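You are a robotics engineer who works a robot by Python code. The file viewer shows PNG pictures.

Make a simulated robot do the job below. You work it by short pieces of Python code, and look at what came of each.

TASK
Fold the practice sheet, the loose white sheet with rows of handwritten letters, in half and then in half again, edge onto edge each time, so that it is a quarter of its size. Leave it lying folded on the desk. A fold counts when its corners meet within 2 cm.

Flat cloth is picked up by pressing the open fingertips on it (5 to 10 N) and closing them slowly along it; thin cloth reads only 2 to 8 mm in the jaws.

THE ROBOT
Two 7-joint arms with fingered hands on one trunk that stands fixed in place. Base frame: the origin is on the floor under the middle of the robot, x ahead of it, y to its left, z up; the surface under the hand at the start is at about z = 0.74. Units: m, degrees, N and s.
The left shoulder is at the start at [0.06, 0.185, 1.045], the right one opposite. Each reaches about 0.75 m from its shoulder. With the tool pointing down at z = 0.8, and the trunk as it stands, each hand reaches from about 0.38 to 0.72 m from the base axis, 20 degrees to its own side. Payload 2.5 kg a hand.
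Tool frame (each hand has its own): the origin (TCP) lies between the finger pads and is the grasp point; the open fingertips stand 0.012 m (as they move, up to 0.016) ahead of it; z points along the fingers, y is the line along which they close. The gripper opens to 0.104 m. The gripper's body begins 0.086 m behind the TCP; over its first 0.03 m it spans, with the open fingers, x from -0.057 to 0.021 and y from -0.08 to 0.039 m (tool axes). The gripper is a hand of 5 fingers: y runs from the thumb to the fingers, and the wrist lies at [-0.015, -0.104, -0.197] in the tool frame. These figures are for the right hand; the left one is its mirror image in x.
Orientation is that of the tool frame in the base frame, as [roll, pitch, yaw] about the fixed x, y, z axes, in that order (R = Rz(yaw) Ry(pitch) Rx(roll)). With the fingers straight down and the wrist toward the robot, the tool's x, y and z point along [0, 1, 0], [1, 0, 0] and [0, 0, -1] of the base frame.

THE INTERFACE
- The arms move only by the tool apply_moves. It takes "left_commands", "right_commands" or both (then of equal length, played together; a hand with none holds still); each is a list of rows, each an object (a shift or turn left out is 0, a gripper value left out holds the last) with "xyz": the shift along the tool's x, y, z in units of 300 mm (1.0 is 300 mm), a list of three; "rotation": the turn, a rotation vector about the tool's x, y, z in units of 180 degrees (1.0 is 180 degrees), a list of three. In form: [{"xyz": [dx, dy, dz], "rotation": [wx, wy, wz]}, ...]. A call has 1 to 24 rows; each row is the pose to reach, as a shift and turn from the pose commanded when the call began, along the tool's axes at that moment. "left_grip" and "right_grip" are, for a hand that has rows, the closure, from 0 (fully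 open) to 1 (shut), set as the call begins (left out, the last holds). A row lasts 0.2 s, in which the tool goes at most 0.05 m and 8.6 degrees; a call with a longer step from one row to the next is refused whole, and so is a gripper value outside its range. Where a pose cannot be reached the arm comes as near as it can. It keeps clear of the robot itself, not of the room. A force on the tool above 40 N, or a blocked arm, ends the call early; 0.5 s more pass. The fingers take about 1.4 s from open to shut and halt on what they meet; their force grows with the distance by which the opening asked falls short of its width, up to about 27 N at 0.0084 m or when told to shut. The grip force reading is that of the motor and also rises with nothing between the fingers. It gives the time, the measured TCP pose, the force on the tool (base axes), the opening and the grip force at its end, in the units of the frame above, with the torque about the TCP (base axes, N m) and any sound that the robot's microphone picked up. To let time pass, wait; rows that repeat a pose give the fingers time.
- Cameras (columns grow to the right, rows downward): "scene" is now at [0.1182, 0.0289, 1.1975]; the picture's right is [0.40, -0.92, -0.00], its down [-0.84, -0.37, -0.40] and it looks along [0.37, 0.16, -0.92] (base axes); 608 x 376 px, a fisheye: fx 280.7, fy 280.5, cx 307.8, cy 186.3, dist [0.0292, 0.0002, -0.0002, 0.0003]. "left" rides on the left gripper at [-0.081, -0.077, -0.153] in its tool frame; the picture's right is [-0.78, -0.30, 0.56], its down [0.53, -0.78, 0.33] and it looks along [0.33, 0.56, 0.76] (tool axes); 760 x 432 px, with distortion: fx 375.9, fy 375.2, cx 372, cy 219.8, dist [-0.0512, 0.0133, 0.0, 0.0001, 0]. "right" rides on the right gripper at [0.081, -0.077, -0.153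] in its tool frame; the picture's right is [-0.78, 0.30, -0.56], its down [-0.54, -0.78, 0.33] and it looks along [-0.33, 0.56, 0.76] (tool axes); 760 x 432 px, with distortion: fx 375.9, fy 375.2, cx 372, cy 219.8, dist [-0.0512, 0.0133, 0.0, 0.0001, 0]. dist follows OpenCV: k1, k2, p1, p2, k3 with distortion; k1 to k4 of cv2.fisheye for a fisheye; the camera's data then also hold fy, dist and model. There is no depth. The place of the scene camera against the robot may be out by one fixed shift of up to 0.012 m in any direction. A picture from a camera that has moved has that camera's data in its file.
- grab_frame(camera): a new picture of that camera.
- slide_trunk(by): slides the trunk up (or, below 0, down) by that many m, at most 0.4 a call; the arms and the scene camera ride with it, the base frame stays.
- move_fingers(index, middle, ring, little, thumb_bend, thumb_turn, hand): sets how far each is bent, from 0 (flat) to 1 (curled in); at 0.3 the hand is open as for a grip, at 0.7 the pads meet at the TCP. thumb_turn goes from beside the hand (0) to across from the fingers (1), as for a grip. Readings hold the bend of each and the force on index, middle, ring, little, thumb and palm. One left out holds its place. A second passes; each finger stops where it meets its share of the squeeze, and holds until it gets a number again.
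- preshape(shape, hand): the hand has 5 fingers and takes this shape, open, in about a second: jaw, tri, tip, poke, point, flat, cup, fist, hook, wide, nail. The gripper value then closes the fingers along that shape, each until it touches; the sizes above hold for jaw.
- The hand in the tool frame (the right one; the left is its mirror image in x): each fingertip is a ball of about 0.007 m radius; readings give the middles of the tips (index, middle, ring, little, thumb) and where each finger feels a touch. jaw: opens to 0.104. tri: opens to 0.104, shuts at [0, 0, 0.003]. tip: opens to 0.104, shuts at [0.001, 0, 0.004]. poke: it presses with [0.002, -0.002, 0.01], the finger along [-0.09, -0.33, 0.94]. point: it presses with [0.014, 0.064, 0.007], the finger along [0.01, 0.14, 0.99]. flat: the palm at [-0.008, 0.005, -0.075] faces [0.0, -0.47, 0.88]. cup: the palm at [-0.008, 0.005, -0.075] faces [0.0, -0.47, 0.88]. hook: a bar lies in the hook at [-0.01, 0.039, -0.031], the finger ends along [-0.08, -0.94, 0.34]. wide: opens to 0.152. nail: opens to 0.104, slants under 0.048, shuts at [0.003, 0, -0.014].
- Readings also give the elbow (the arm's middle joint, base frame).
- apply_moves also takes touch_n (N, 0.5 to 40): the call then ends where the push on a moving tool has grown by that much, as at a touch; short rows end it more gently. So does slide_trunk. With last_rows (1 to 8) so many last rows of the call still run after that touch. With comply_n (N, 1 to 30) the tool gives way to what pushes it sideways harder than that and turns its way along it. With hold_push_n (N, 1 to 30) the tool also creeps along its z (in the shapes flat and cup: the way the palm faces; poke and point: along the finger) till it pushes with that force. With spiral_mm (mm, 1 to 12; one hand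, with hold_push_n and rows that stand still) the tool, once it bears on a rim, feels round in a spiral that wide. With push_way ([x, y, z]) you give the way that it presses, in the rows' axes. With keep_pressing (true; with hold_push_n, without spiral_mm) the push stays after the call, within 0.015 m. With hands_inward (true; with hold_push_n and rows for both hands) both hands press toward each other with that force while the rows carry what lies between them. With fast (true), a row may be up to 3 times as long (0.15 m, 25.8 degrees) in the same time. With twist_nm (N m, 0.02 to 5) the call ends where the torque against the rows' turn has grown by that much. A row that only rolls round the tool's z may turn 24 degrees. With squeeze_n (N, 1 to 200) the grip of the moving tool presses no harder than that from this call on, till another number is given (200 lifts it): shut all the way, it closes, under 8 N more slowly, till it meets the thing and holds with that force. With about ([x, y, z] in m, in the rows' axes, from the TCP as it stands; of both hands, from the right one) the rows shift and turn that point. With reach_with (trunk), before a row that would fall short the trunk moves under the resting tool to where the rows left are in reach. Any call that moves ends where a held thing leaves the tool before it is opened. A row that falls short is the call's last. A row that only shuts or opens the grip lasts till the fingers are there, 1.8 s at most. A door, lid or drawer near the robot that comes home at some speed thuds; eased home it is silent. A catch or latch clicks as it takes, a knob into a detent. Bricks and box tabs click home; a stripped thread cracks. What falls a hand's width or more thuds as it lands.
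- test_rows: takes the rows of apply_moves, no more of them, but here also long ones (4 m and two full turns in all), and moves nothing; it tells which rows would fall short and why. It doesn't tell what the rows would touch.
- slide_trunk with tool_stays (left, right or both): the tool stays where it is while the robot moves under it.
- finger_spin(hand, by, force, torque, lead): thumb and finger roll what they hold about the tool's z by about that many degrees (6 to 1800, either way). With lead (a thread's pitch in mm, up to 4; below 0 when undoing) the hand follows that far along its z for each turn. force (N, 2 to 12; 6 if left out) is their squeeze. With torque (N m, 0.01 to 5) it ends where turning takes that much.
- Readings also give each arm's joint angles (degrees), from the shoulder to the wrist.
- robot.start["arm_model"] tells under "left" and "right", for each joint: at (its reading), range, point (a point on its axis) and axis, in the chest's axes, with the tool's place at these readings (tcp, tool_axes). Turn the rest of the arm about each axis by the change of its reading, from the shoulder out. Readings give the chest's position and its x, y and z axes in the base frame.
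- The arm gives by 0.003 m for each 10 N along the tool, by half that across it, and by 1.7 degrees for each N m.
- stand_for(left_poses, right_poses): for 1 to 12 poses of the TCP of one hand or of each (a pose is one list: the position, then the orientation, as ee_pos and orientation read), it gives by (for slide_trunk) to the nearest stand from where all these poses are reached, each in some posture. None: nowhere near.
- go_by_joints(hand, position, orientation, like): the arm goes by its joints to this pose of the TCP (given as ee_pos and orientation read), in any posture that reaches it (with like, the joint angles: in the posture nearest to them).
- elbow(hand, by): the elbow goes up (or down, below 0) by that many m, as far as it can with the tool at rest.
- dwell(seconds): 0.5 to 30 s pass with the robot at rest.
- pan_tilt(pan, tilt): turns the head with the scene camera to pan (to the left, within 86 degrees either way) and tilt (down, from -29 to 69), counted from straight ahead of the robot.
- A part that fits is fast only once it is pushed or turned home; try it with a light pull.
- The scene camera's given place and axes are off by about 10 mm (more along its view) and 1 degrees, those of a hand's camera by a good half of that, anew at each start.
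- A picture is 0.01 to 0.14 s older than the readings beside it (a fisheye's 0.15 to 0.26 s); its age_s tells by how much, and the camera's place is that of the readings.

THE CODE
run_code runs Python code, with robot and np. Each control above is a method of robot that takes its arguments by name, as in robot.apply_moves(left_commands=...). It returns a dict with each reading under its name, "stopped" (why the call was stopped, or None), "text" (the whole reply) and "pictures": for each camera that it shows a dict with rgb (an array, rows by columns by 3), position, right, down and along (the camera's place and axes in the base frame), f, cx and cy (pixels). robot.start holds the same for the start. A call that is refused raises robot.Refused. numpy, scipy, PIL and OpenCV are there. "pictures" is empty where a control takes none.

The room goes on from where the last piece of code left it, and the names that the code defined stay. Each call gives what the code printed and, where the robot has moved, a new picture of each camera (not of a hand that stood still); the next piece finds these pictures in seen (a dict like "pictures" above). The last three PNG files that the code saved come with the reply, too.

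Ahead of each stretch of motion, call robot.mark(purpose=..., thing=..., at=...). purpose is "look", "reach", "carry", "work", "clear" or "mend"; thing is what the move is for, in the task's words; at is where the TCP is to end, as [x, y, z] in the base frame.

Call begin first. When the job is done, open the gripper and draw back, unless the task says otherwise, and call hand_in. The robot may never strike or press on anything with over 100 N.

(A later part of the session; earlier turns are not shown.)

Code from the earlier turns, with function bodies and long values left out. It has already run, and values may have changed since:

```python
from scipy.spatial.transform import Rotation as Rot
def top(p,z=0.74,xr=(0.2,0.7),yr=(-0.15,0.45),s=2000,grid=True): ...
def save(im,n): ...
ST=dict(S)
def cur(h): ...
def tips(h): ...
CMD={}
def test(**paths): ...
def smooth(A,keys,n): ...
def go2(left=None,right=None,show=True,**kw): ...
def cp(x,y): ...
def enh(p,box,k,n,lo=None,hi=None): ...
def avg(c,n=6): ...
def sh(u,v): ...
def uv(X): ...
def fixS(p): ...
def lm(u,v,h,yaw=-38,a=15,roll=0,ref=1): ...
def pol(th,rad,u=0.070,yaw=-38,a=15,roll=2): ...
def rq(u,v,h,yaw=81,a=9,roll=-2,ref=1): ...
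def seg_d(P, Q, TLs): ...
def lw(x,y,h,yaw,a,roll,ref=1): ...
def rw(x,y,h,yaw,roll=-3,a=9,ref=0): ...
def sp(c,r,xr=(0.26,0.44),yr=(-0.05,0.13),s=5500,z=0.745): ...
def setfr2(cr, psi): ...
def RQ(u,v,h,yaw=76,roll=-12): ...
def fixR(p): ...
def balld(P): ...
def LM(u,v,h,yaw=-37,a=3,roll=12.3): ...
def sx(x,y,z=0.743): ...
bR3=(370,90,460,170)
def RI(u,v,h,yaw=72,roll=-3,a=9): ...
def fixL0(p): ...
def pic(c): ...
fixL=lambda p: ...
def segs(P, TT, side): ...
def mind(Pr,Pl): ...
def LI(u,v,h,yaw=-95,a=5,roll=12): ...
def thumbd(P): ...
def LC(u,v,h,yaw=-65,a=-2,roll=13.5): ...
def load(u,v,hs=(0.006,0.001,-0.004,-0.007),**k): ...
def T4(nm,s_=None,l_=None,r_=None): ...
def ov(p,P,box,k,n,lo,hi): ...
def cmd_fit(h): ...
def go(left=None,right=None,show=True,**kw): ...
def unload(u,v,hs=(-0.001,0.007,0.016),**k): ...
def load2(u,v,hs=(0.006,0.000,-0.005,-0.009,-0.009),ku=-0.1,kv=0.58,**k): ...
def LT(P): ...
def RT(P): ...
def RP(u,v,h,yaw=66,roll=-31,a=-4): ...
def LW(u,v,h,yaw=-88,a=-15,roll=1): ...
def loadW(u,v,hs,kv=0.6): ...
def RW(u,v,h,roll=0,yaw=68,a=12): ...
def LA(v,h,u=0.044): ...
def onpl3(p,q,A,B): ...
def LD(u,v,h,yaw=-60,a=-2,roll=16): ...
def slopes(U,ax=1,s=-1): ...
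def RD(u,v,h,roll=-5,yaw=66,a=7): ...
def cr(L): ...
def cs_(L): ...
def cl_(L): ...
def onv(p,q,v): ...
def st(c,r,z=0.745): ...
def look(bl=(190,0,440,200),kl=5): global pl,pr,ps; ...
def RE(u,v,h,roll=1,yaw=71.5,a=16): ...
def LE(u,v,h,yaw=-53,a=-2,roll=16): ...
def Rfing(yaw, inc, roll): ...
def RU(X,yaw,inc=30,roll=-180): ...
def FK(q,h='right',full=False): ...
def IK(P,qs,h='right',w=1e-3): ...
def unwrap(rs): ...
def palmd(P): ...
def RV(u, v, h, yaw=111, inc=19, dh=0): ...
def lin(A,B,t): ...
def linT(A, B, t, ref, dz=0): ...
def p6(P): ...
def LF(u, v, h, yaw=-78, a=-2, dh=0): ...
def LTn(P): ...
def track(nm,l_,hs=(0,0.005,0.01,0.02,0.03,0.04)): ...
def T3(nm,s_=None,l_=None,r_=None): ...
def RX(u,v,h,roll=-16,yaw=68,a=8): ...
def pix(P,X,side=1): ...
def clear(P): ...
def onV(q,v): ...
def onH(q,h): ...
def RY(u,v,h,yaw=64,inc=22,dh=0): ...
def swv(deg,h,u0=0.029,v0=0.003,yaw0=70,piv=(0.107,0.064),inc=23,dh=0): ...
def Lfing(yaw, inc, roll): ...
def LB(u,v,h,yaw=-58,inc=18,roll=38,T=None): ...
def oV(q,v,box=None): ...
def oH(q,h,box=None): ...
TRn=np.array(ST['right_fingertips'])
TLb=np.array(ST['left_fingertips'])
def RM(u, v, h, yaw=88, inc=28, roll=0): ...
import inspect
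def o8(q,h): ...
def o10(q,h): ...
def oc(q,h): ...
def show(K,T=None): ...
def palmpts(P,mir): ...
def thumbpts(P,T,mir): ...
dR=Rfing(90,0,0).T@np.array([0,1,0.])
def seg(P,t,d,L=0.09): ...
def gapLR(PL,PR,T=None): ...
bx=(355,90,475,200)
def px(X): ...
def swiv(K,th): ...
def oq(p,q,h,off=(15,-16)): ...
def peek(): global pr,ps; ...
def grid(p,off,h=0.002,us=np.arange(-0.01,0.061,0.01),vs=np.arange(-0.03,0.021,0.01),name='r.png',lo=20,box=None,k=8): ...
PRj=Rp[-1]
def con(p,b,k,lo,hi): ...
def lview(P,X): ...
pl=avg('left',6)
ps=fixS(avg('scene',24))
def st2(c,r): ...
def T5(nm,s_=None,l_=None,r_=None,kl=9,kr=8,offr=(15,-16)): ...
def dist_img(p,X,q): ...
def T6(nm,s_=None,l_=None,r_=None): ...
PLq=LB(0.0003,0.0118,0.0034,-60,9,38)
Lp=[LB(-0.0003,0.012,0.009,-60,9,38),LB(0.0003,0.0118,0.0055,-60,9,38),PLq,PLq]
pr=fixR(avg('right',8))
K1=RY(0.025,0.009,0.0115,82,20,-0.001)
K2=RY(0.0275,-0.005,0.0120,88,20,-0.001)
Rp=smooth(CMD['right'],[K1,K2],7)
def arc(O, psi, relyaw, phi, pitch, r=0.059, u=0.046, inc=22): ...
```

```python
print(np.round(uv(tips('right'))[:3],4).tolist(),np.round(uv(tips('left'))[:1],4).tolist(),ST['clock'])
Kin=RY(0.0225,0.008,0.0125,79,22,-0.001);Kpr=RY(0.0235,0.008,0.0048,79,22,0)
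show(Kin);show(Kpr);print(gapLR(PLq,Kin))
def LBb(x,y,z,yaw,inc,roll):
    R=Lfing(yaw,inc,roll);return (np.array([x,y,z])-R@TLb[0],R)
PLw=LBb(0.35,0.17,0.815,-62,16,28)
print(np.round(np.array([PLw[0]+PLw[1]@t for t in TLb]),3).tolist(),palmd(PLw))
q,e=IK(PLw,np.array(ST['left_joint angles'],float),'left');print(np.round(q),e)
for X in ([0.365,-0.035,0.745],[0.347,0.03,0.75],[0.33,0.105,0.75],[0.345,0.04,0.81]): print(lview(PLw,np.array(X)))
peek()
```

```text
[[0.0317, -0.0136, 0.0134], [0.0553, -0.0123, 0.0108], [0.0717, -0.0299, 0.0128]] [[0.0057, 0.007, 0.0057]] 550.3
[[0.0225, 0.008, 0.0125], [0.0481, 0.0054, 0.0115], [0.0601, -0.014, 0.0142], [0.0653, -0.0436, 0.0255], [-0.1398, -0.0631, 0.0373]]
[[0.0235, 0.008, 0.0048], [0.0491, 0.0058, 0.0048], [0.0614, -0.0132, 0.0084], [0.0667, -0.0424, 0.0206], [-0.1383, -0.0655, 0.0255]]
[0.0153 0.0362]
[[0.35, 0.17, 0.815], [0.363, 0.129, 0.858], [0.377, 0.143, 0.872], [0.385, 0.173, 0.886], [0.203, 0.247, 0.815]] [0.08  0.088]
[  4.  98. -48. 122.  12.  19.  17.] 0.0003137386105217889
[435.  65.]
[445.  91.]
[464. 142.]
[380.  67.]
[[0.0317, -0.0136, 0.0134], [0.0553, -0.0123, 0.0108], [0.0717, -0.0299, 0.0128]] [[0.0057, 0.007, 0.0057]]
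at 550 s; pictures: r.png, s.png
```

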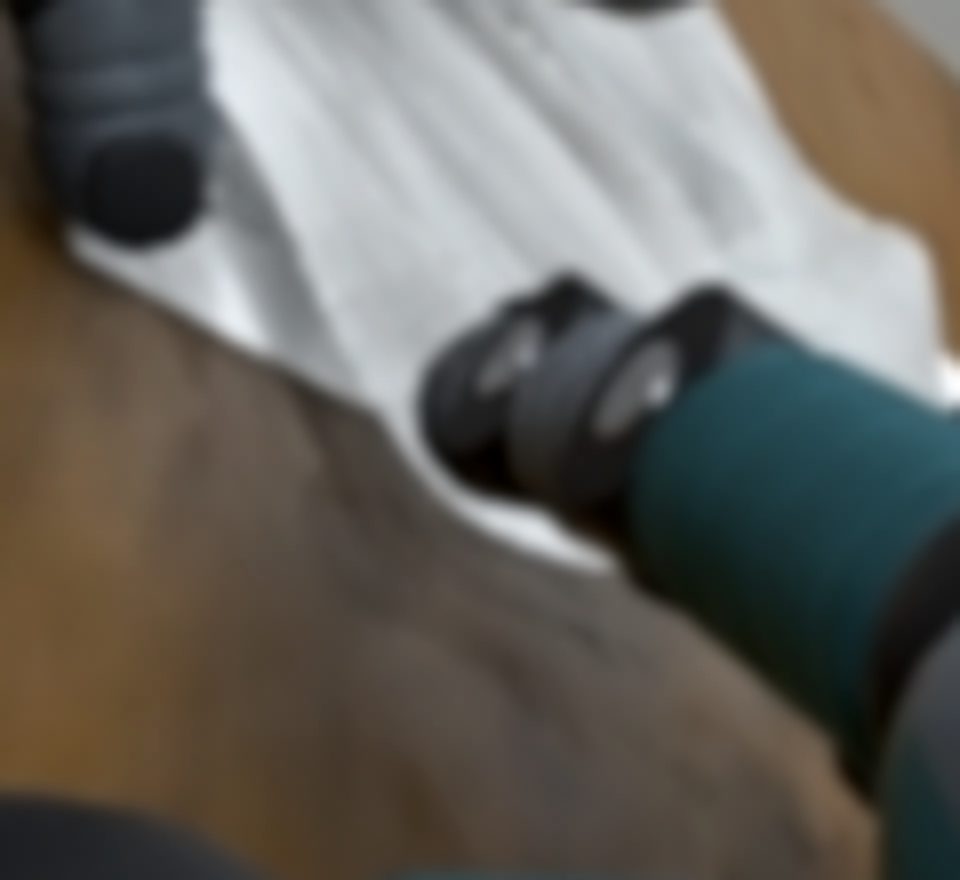

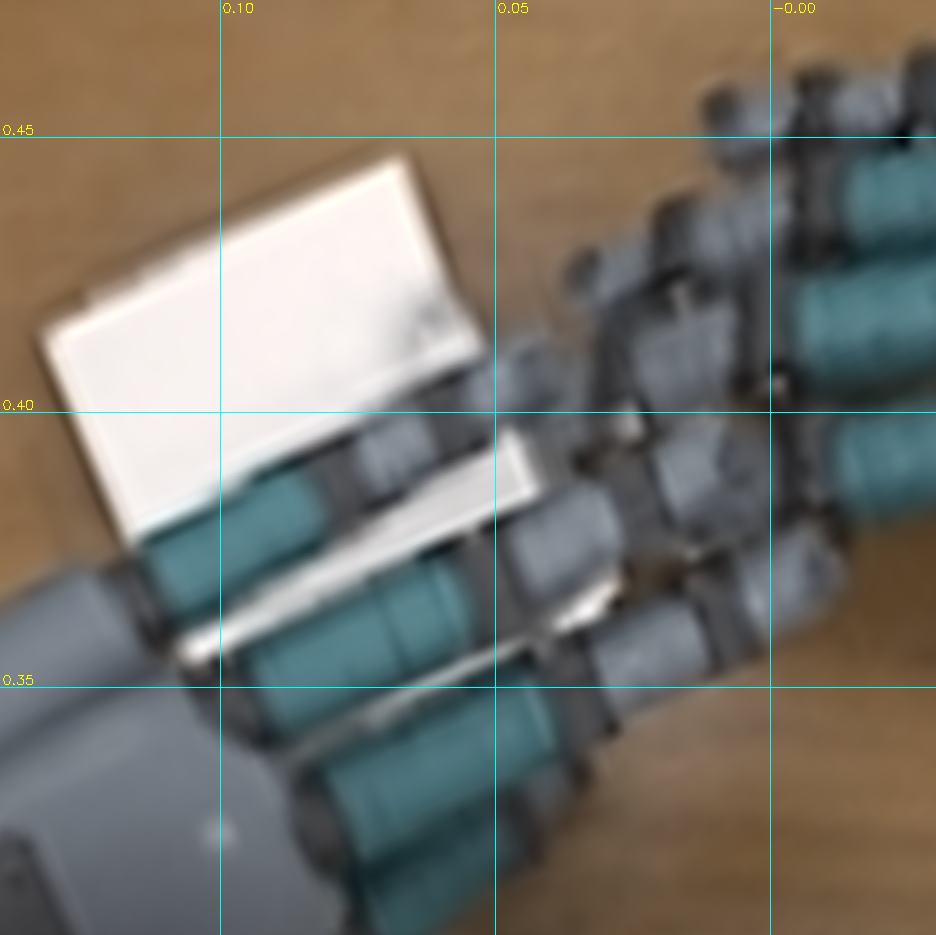

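```python
for yaw,u,v,h,inc in [(88,0.0225,0.003,0.0115,20),(86,0.0235,0.004,0.0115,19),(84,0.024,0.005,0.011,19),(90,0.023,0.002,0.0115,20)]:
    K=RY(u,v,h,yaw,inc,-0.001);show(K);print(yaw,gapLR(PLq,K),gapLR(cur('left'),K))
```

```text
[[0.0225, 0.003, 0.0115], [0.0482, 0.0043, 0.0105], [0.0629, -0.0132, 0.0125], [0.0726, -0.0421, 0.0226], [-0.1273, -0.0925, 0.0329]]
88 [0.0234 0.0401] [0.0256 0.0422]
[[0.0235, 0.004, 0.0115], [0.0492, 0.0043, 0.0105], [0.0633, -0.0137, 0.0121], [0.0718, -0.0431, 0.0217], [-0.1298, -0.0861, 0.0311]]
86 [0.0231 0.0404] [0.0254 0.0425]
[[0.024, 0.005, 0.011], [0.0497, 0.0044, 0.01], [0.0631, -0.0141, 0.0116], [0.0707, -0.0438, 0.0212], [-0.1324, -0.0797, 0.0306]]
84 [0.0224 0.0405] [0.0246 0.0425]
[[0.023, 0.002, 0.0115], [0.0486, 0.0042, 0.0105], [0.064, -0.0127, 0.0125], [0.0746, -0.0413, 0.0226], [-0.1234, -0.0987, 0.0329]]
90 [0.025  0.0404] [0.0272 0.0426]
at 550 s; pictures: none, as the robot has not moved
```

```python
Kin=RY(0.0235,0.004,0.0115,86,19.5,-0.001);Kpr=RY(0.0245,0.0045,0.0050,86,20,0)
Rp=smooth(CMD['right'],[Kin],5)+smooth(Kin,[Kpr],2)+[Kpr]
robot.mark(purpose='reach',thing='practice sheet: inside the second fold',at=Kpr[0].tolist())
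r=go2(left=[PLq]*len(Rp),right=Rp);peek()
```

```text
stopped: None t 552.4 chest [0.0038, 0.0015, 1.0898]
left [0.3465, 0.0885, 0.7326] [152.8, -37.9, 23.3] F [0.2, 1.0, 1.8] w 0.1522 g 0.4 ff [1.1, 0.1, 0.0, 0.0, 0.0, 0.0] q [-6.4, 59.6, -44.1, 121.5, -11.2, -2.6, 5.3]
right [0.3756, -0.0367, 0.6985] [160.7, 2.9, 177.5] F [0.0, -0.2, 1.5] w 0.1652 g 0.1 ff [0.1, 0.0, 0.0, 0.0, 0.0, 0.1] q [19.2, 33.8, -37.8, 91.9, -90.5, 59.1, 106.7]
[[0.0266, 0.005, 0.0064], [0.0488, 0.0064, 0.0064], [0.0646, -0.0122, 0.0081]] [[0.007, 0.0037, 0.004]]
at 552 s; pictures: scene, right, r.png, s.png
```

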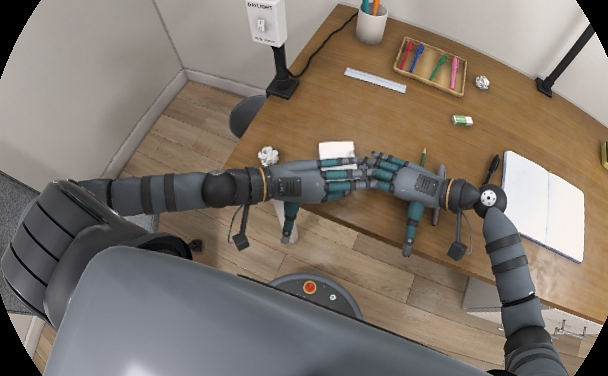

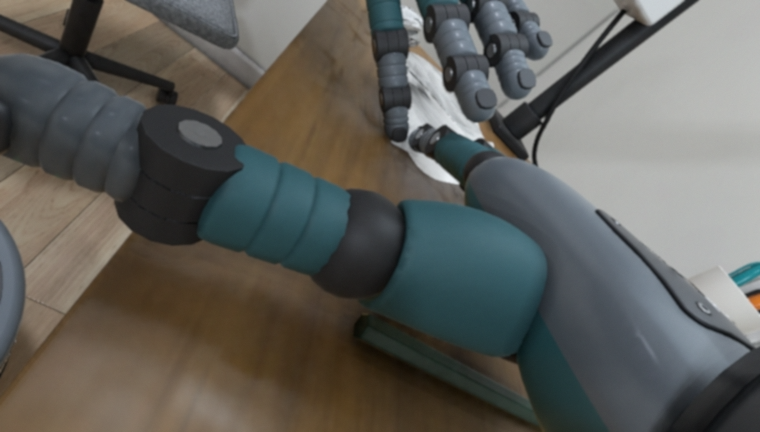

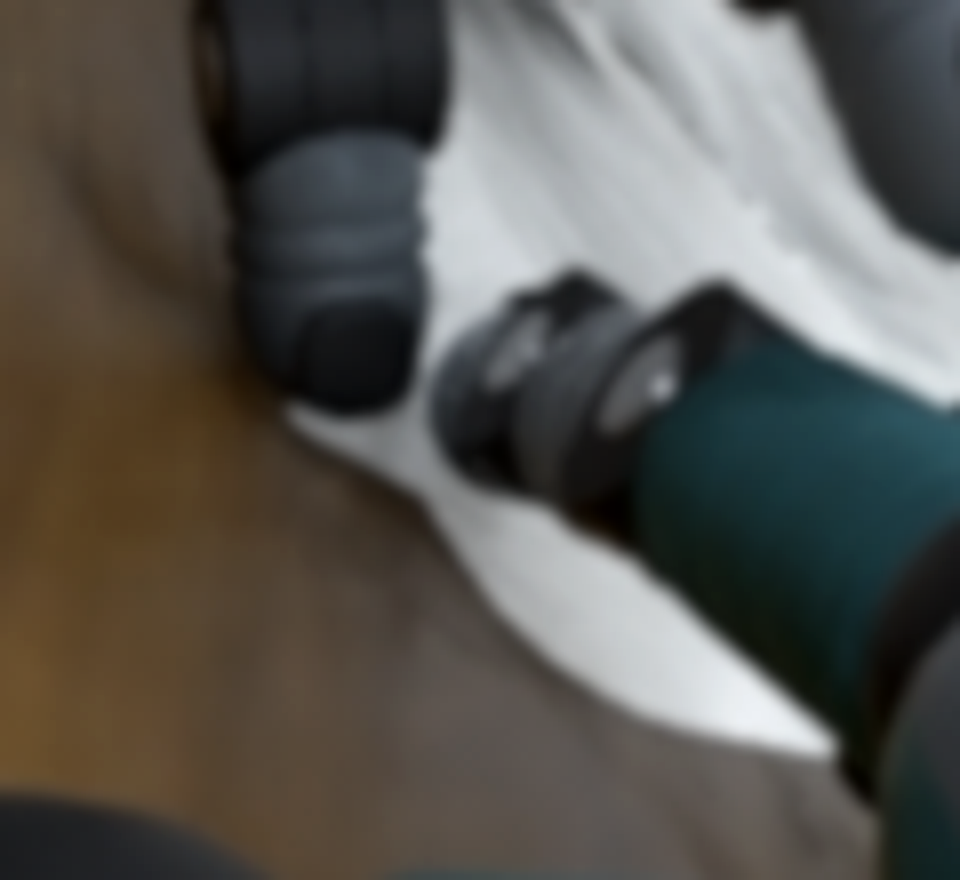

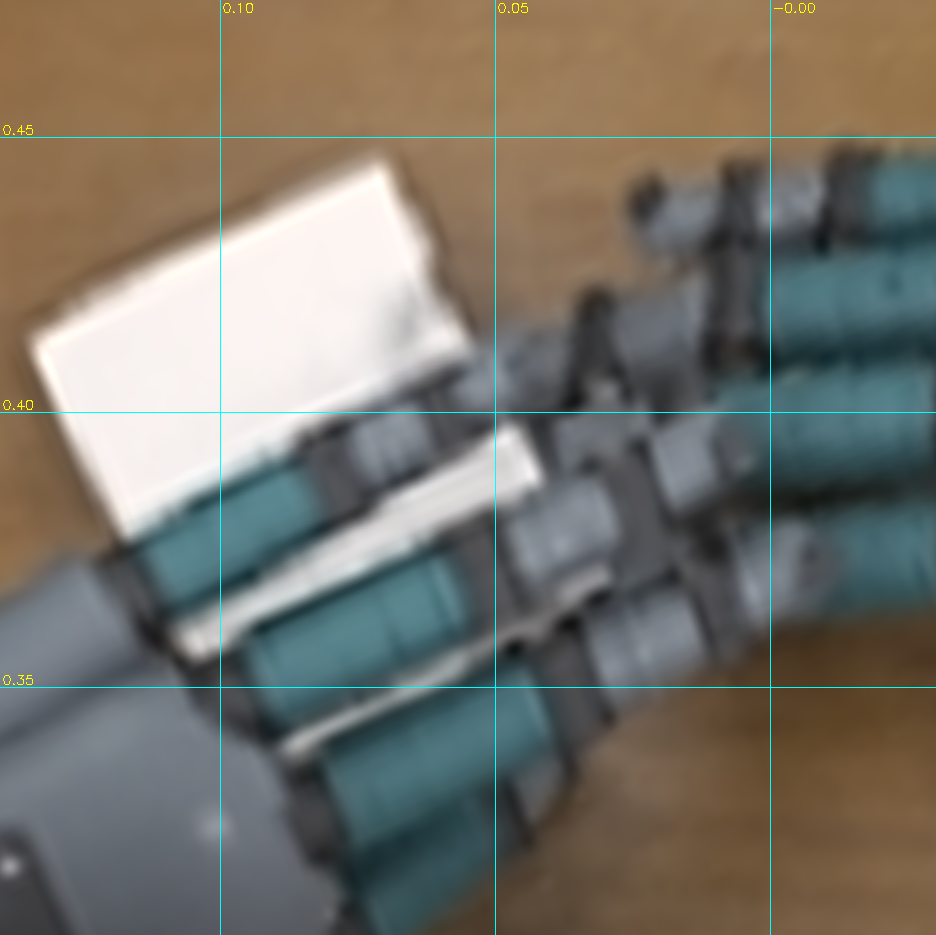

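```python
def xf(K,s,O0=np.array([0.3445,0.0295,0.74]),O1=np.array([0.365,-0.035,0.74]),dpsi=-10):
    R=Rot.from_euler('z',dpsi*s,degrees=True).as_matrix();return (O0+(O1-O0)*s+R@(K[0]-O0),R@K[1])
Kpr2=RY(0.0245,0.0045,0.0046,86,22,0)
Lp=smooth(CMD['left'],[LB(0.000,0.008,0.013,-60,10,38),LB(-0.014,0.022,0.03,-60,13,36),LB(-0.008,0.07,0.06,-61,15,32),PLw],16)
ss=[0,0,0,0]+list(0.5-0.5*np.cos(np.pi*np.arange(1,13)/12))
Rp=[xf(Kpr2,s) for s in ss]
W=palmpts(Rp[-1],1);print(np.round(W[np.argmin(W[:,2])],3),thumbpts(Rp[-1],TRn,1)[[0,3,7]].tolist(),min(palmd(p).min() for p in Lp))
print(np.round(np.array([Rp[-1][0]+Rp[-1][1]@t for t in TRn]),3).tolist())
test(left=Lp,right=Rp)
```

```text
[ 0.359 -0.079  0.765] [[0.261, -0.149, 0.016], [0.297, -0.148, 0.02], [0.344, -0.146, 0.025]] 0.064
[[0.388, -0.025, 0.745], [0.413, -0.018, 0.745], [0.431, -0.032, 0.748], [0.446, -0.058, 0.76], [0.261, -0.149, 0.765]]
every row is in reach
left fingertips at the last pose, as now bent (base frame): [[0.348, 0.167, 0.818], [0.362, 0.129, 0.86], [0.376, 0.143, 0.872], [0.384, 0.172, 0.887], [0.202, 0.247, 0.816]]
right fingertips at the last pose, as now bent (base frame): [[0.389, -0.024, 0.745], [0.411, -0.017, 0.745], [0.43, -0.032, 0.748], [0.447, -0.057, 0.759], [0.261, -0.15, 0.765]]
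at 552 s; pictures: scene
```

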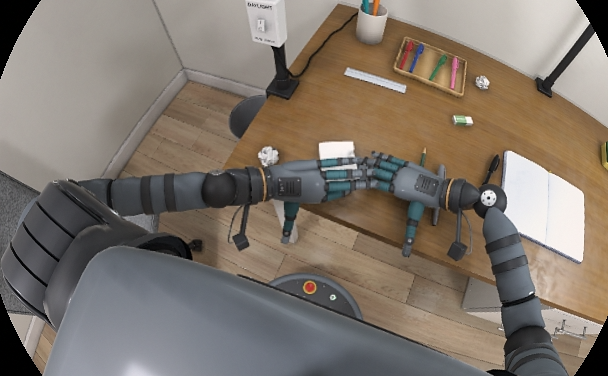

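```python
robot.mark(purpose='carry',thing='practice sheet: to free desk for turning over',at=Rp[-1][0].tolist())
r=go2(left=Lp,right=Rp);PRk=Rp[-1]
setfr2([0.365,-0.035],15);XR=(0.31,0.50);YR=(-0.07,0.12);bl=(360,20,540,170)
def look3(kl=6):
    global pr,pl,ps
    pr=fixR(avg('right',6));pl=avg('left',6);ps=fixS(avg('scene',12))
    enh(pr,bR3,5,'r.png',20,255);save(top(ps,0.745,XR,YR,5000),'s.png');enh(pl,bl,kl,'l.png',20,255)
    print('R',np.round(uv(tips('right'))[:3],4).tolist(),'L',np.round(uv(tips('left'))[:2],4).tolist())
bR3=(330,10,530,200);look3()
```

```text
stopped: stopped in row 3 (left hand): the held thing left the tool; the commanded pose is now the measured one t 555.2 chest [0.0039, 0.0014, 1.0901]
left [0.3391, 0.0885, 0.7413] [154.8, -37.4, 21.5] F [-1.3, 0.4, -1.2] w 0.1517 g 0.1 ff [0.0, 0.1, 0.0, 0.0, 0.0, 0.1] q [-24.0, 43.5, -17.7, 124.7, 70.6, -21.9, -86.9]
right [0.3769, -0.0389, 0.701] [162.5, 3.8, 178.0] F [0.0, 0.5, 1.2] w 0.1651 g 0.1 ff [0.1, 0.0, 0.1, 0.0, 0.0, 0.0] q [20.0, 34.4, -38.6, 93.5, -92.7, 59.1, 108.6]
stopped: None t 558.6 chest [0.0024, -0.0002, 1.0907]
left [0.347, 0.2197, 0.8071] [159.2, -26.6, 19.7] F [0.4, 0.9, -0.3] w 0.1518 g 0.2 ff [0.0, 0.0, 0.0, 0.1, 0.1, 0.0] q [-39.0, 59.7, 20.8, 122.3, 110.3, -41.7, -93.4]
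right [0.3872, -0.109, 0.7037] [163.7, 5.0, 168.4] F [-0.3, 0.8, 1.0] w 0.1652 g 0.1 ff [0.0, 0.0, 0.0, 0.0, 0.1, 0.1] q [13.3, 43.8, -31.4, 96.4, -88.6, 54.2, 108.4]
R [[0.0262, 0.0031, 0.0076], [0.0497, 0.0041, 0.007], [0.0651, -0.0147, 0.0101]] L [[0.04, 0.2012, 0.0773], [0.0411, 0.1586, 0.12]]
at 559 s; pictures: scene, right, left, r.png, s.png, l.png
```

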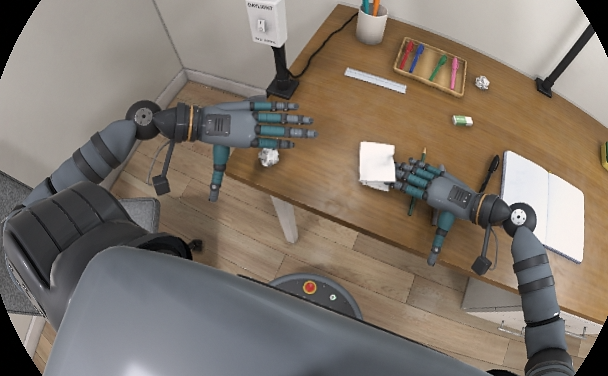

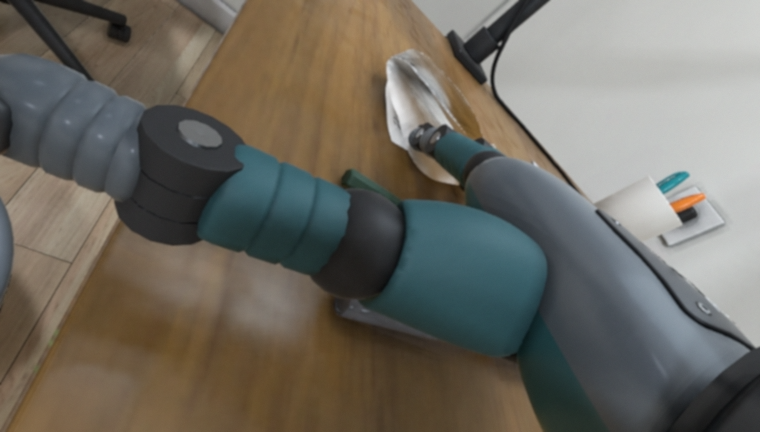

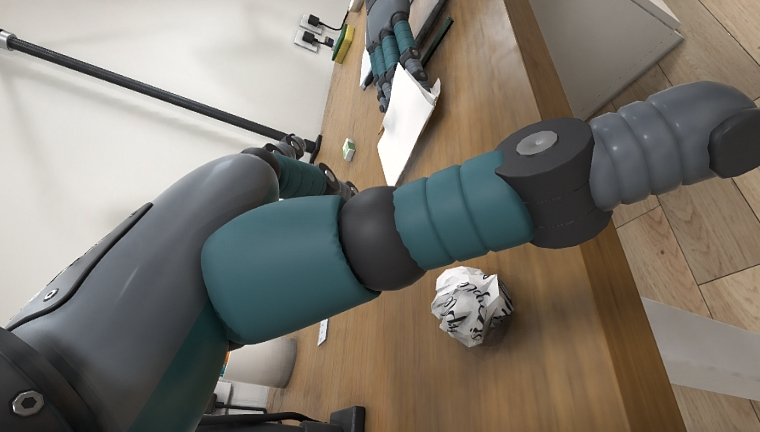

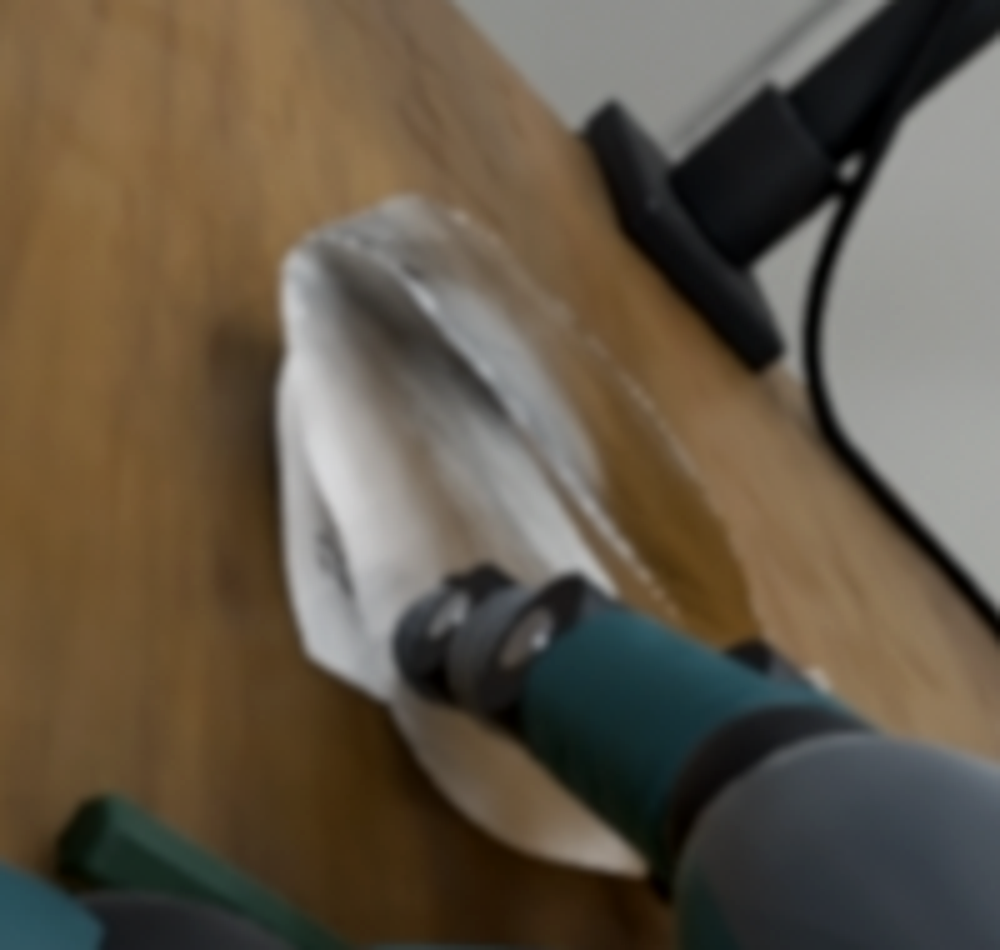

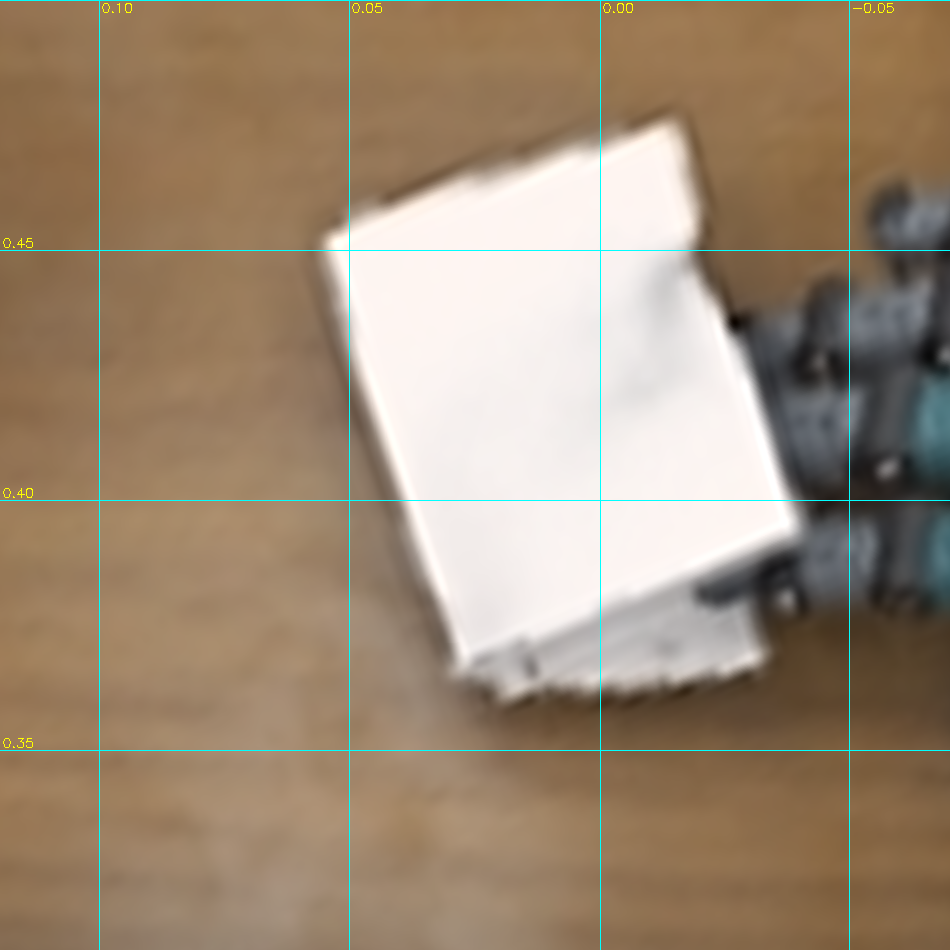

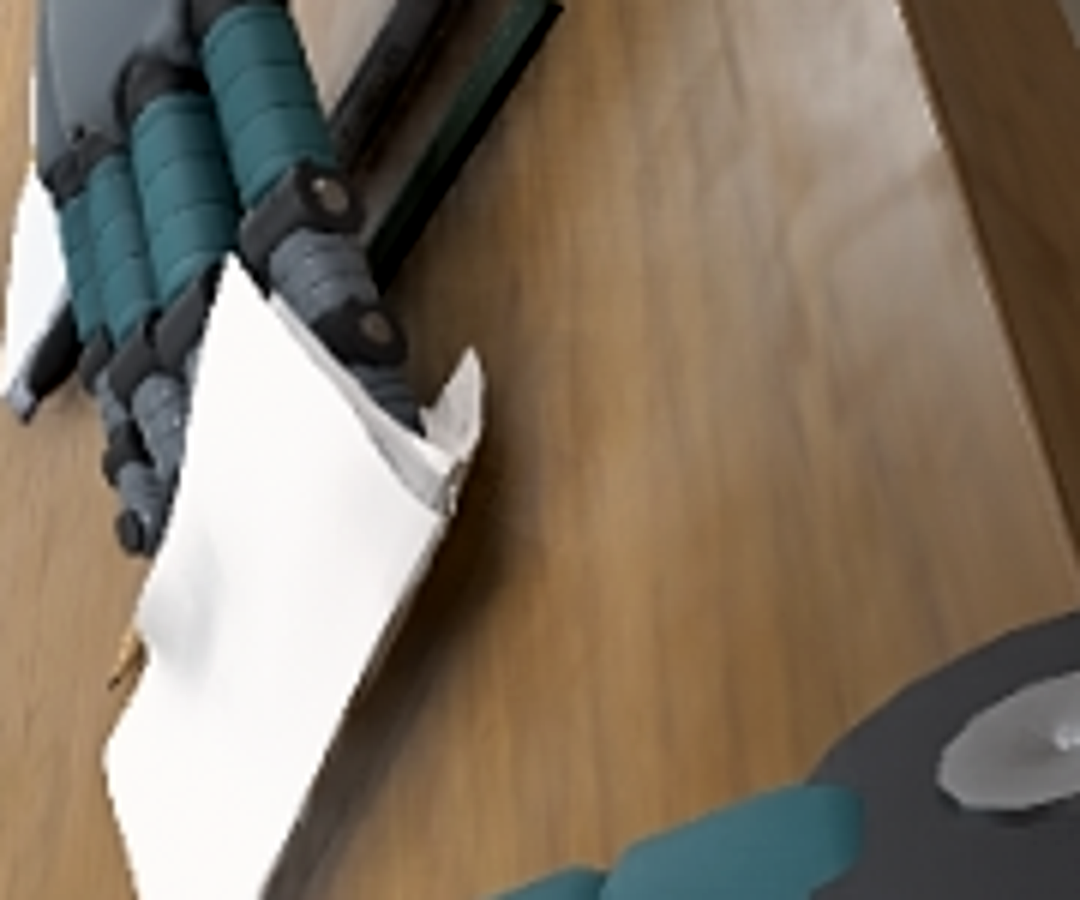

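```python
setfr2([0.365,-0.035],16.5)
av=np.r_[np.array(sh(1,0))-sh(0,0),0];bv=np.r_[np.array(sh(0,1))-sh(0,0),0];zv=np.array([0,0,1.])
R0=PRk[1];M0=uv(PRk[0]+PRk[1]@TRn[1])[0];print(M0)
def ARC(phi,pitch,r=0.0565,u=0.047,vc=0.060,dyaw=0):
    c=np.r_[sh(u,vc),0.742];X=c+r*(-np.cos(np.radians(phi))*bv+np.sin(np.radians(phi))*zv)
    R=Rot.from_rotvec(-np.radians(pitch)*av).as_matrix()@Rot.from_euler('z',dyaw,degrees=True).as_matrix()@R0
    return (X-R@TRn[1],R)
Ks=[ARC(12,1,0.056,0.048),ARC(25,10,0.055),ARC(40,23,0.055),ARC(55,36,0.055)]
for K in Ks: show(K)
Rp=smooth(CMD['right'],Ks,12)
full=Rp+[ARC(75,50,0.056),ARC(95,58,0.058),ARC(120,62,0.064)]
test(right=full)
```

```text
[0.0505 0.0024 0.0046]
[[0.0223, 0.0058, 0.0136], [0.048, 0.0052, 0.0136], [0.0614, -0.013, 0.0176], [0.0685, -0.0416, 0.0303], [-0.1348, -0.077, 0.0357]]
[[0.0213, 0.0107, 0.0251], [0.047, 0.0102, 0.0252], [0.0604, -0.0072, 0.032], [0.0675, -0.0335, 0.049], [-0.1358, -0.0676, 0.0599]]
[[0.0213, 0.0184, 0.0371], [0.047, 0.0179, 0.0374], [0.0604, 0.0025, 0.0478], [0.0675, -0.0193, 0.0703], [-0.1358, -0.0501, 0.0886]]
[[0.0213, 0.0289, 0.0467], [0.047, 0.0285, 0.0471], [0.0604, 0.0158, 0.0607], [0.0675, -0.0003, 0.0875], [-0.1358, -0.0262, 0.1123]]
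right hand would fall short: row 15 (row 15: joint 6, 7 at its end (1 is at the shoulder); short by 0.021 m and 3.0 degrees; another posture of the arm reaches the last pose; with reach_with the robot looks for a place from which the rows are in reach)
right fingertips at the last pose, as now bent (base frame): [[0.359, 0.062, 0.796], [0.382, 0.068, 0.797], [0.397, 0.066, 0.816], [0.406, 0.066, 0.847], [0.214, -0.005, 0.879]]
at 559 s; pictures: scene
```

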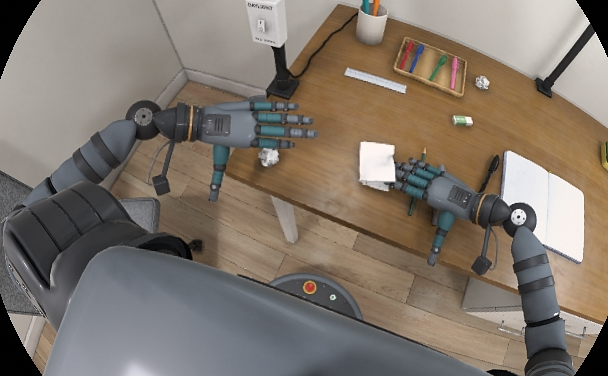

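```python
Ks=[ARC(12,1,0.056,0.048),ARC(25,10,0.055,dyaw=1),ARC(40,23,0.055,dyaw=3),ARC(55,36,0.055,dyaw=5)]
Rp=smooth(CMD['right'],Ks,13)
robot.mark(purpose='work',thing='practice sheet: turn it over to reach the first crease',at=Rp[-1][0].tolist())
r=go2(right=Rp);bl=(330,20,510,200);look3(5)
```

```text
stopped: stopped in row 6 (right hand): the held thing left the tool; the commanded pose is now the measured one t 560.1 chest [0.0025, -0.0004, 1.0907]
right [0.3834, -0.1082, 0.7337] [171.7, 8.5, 170.1] F [0.3, -0.2, -0.5] w 0.1649 g 0.1 ff [0.0, 0.1, 0.0, 0.0, 0.0, 0.0] q [17.6, 47.5, -34.9, 108.1, -101.8, 56.6, 124.6]
stopped: None t 562.3 chest [0.0027, 0.0001, 1.0907]
right [0.3851, -0.0956, 0.7992] [-162.4, 17.1, 179.6] F [0.2, 0.8, -0.5] w 0.1649 g 0.1 ff [0.0, 0.0, 0.0, 0.1, 0.1, 0.0] q [38.5, 38.4, -47.4, 122.9, -127.2, 87.6, 149.4]
R [[0.0216, 0.0266, 0.0471], [0.0443, 0.0287, 0.0461], [0.0617, 0.0164, 0.0586]] L [[0.0454, 0.2003, 0.0768], [0.0454, 0.1577, 0.1195]]
at 563 s; pictures: scene, right, r.png, s.png, l.png
```

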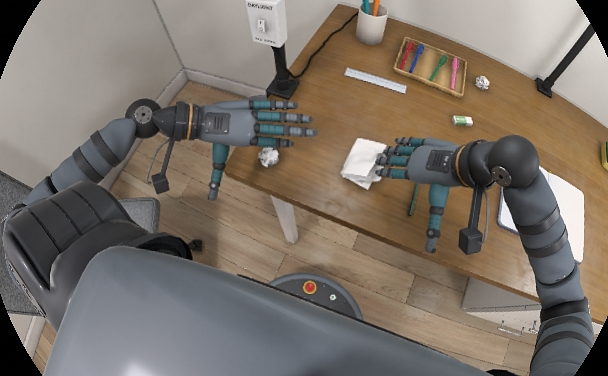

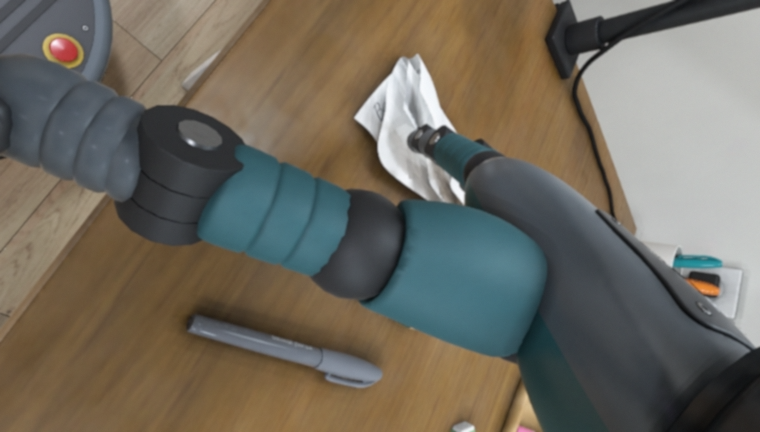

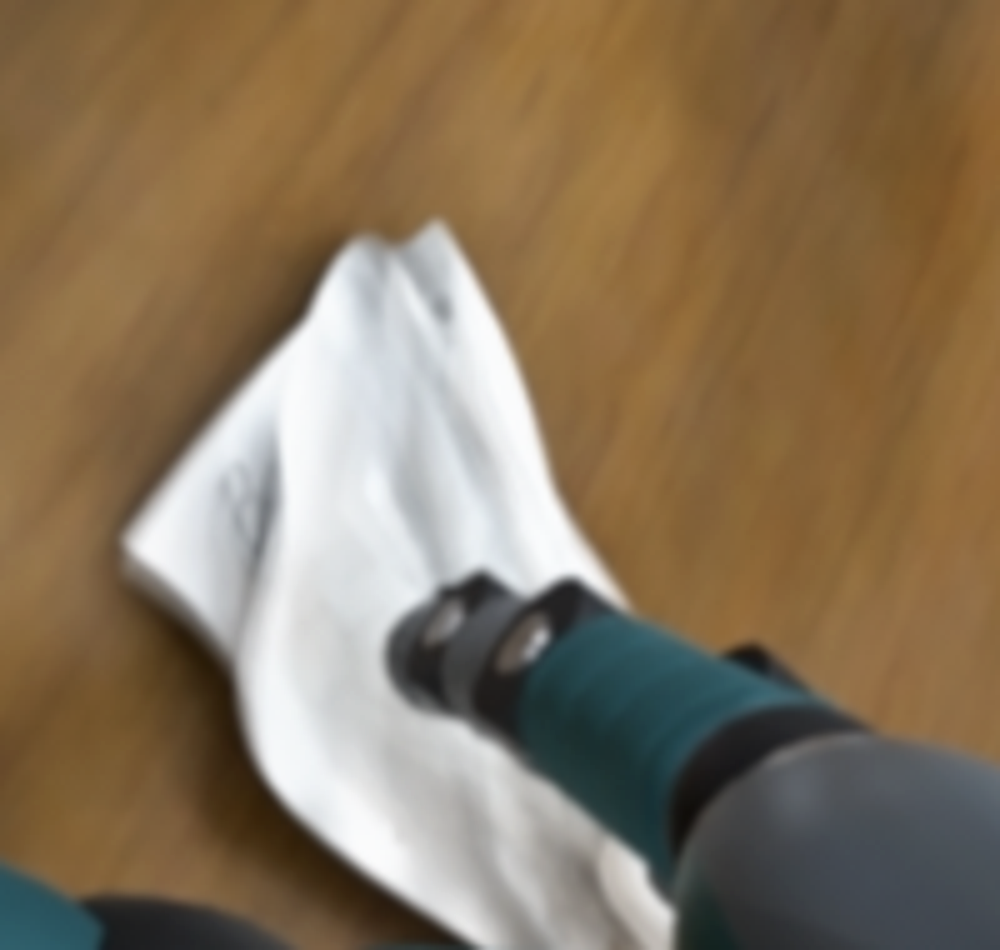

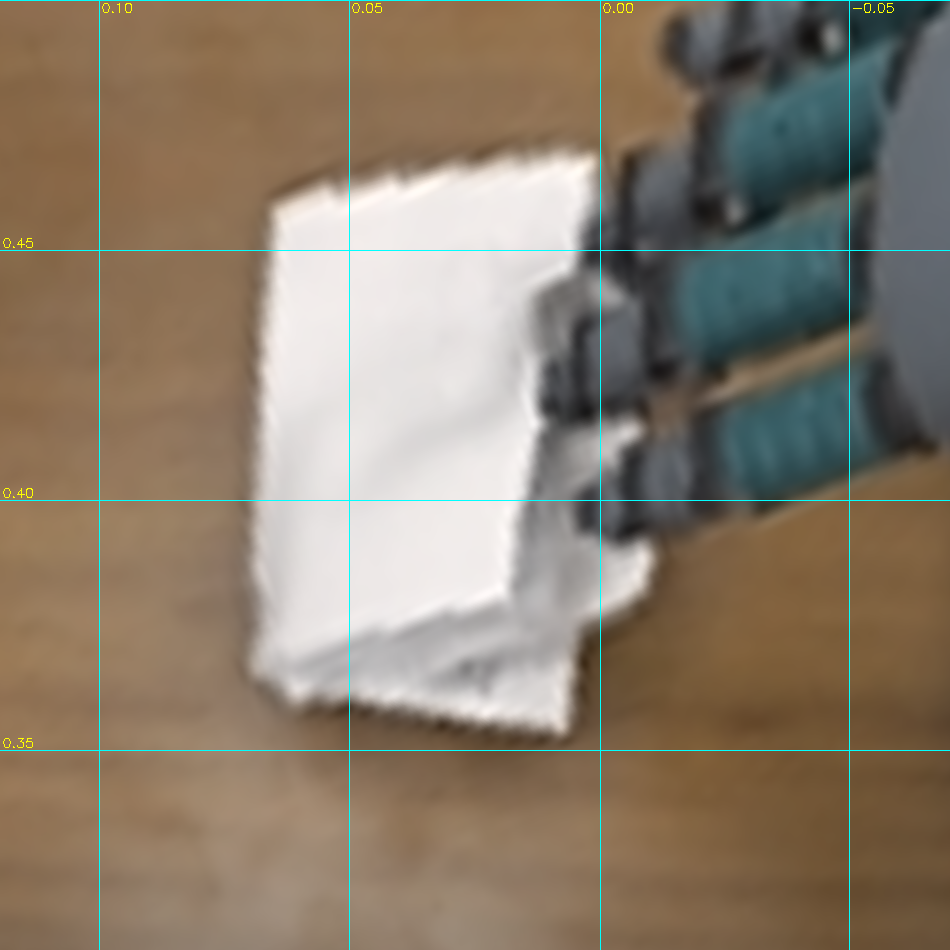

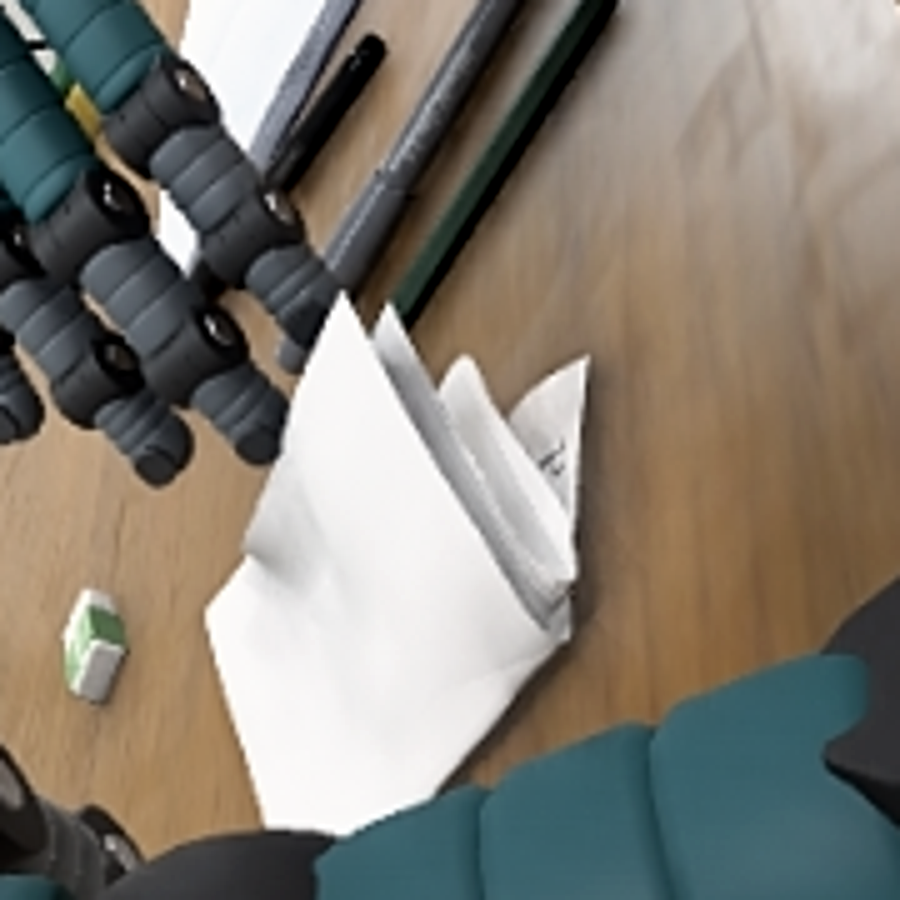

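```python
ps=fixS(avg('scene',24));pl=avg('left',10);pr=fixR(avg('right',10))
XR2=(0.34,0.41);YR2=(-0.025,0.045);save(top(ps,0.745,XR2,YR2,12000),'s.png')
bl=(385,65,465,155);enh(pl,bl,11,'l.png',20,255)
bx=(345,45,485,215);enh(pr,bx,6,'r.png',20,255)
```

```text
at 563 s; pictures: s.png, l.png, r.png
```

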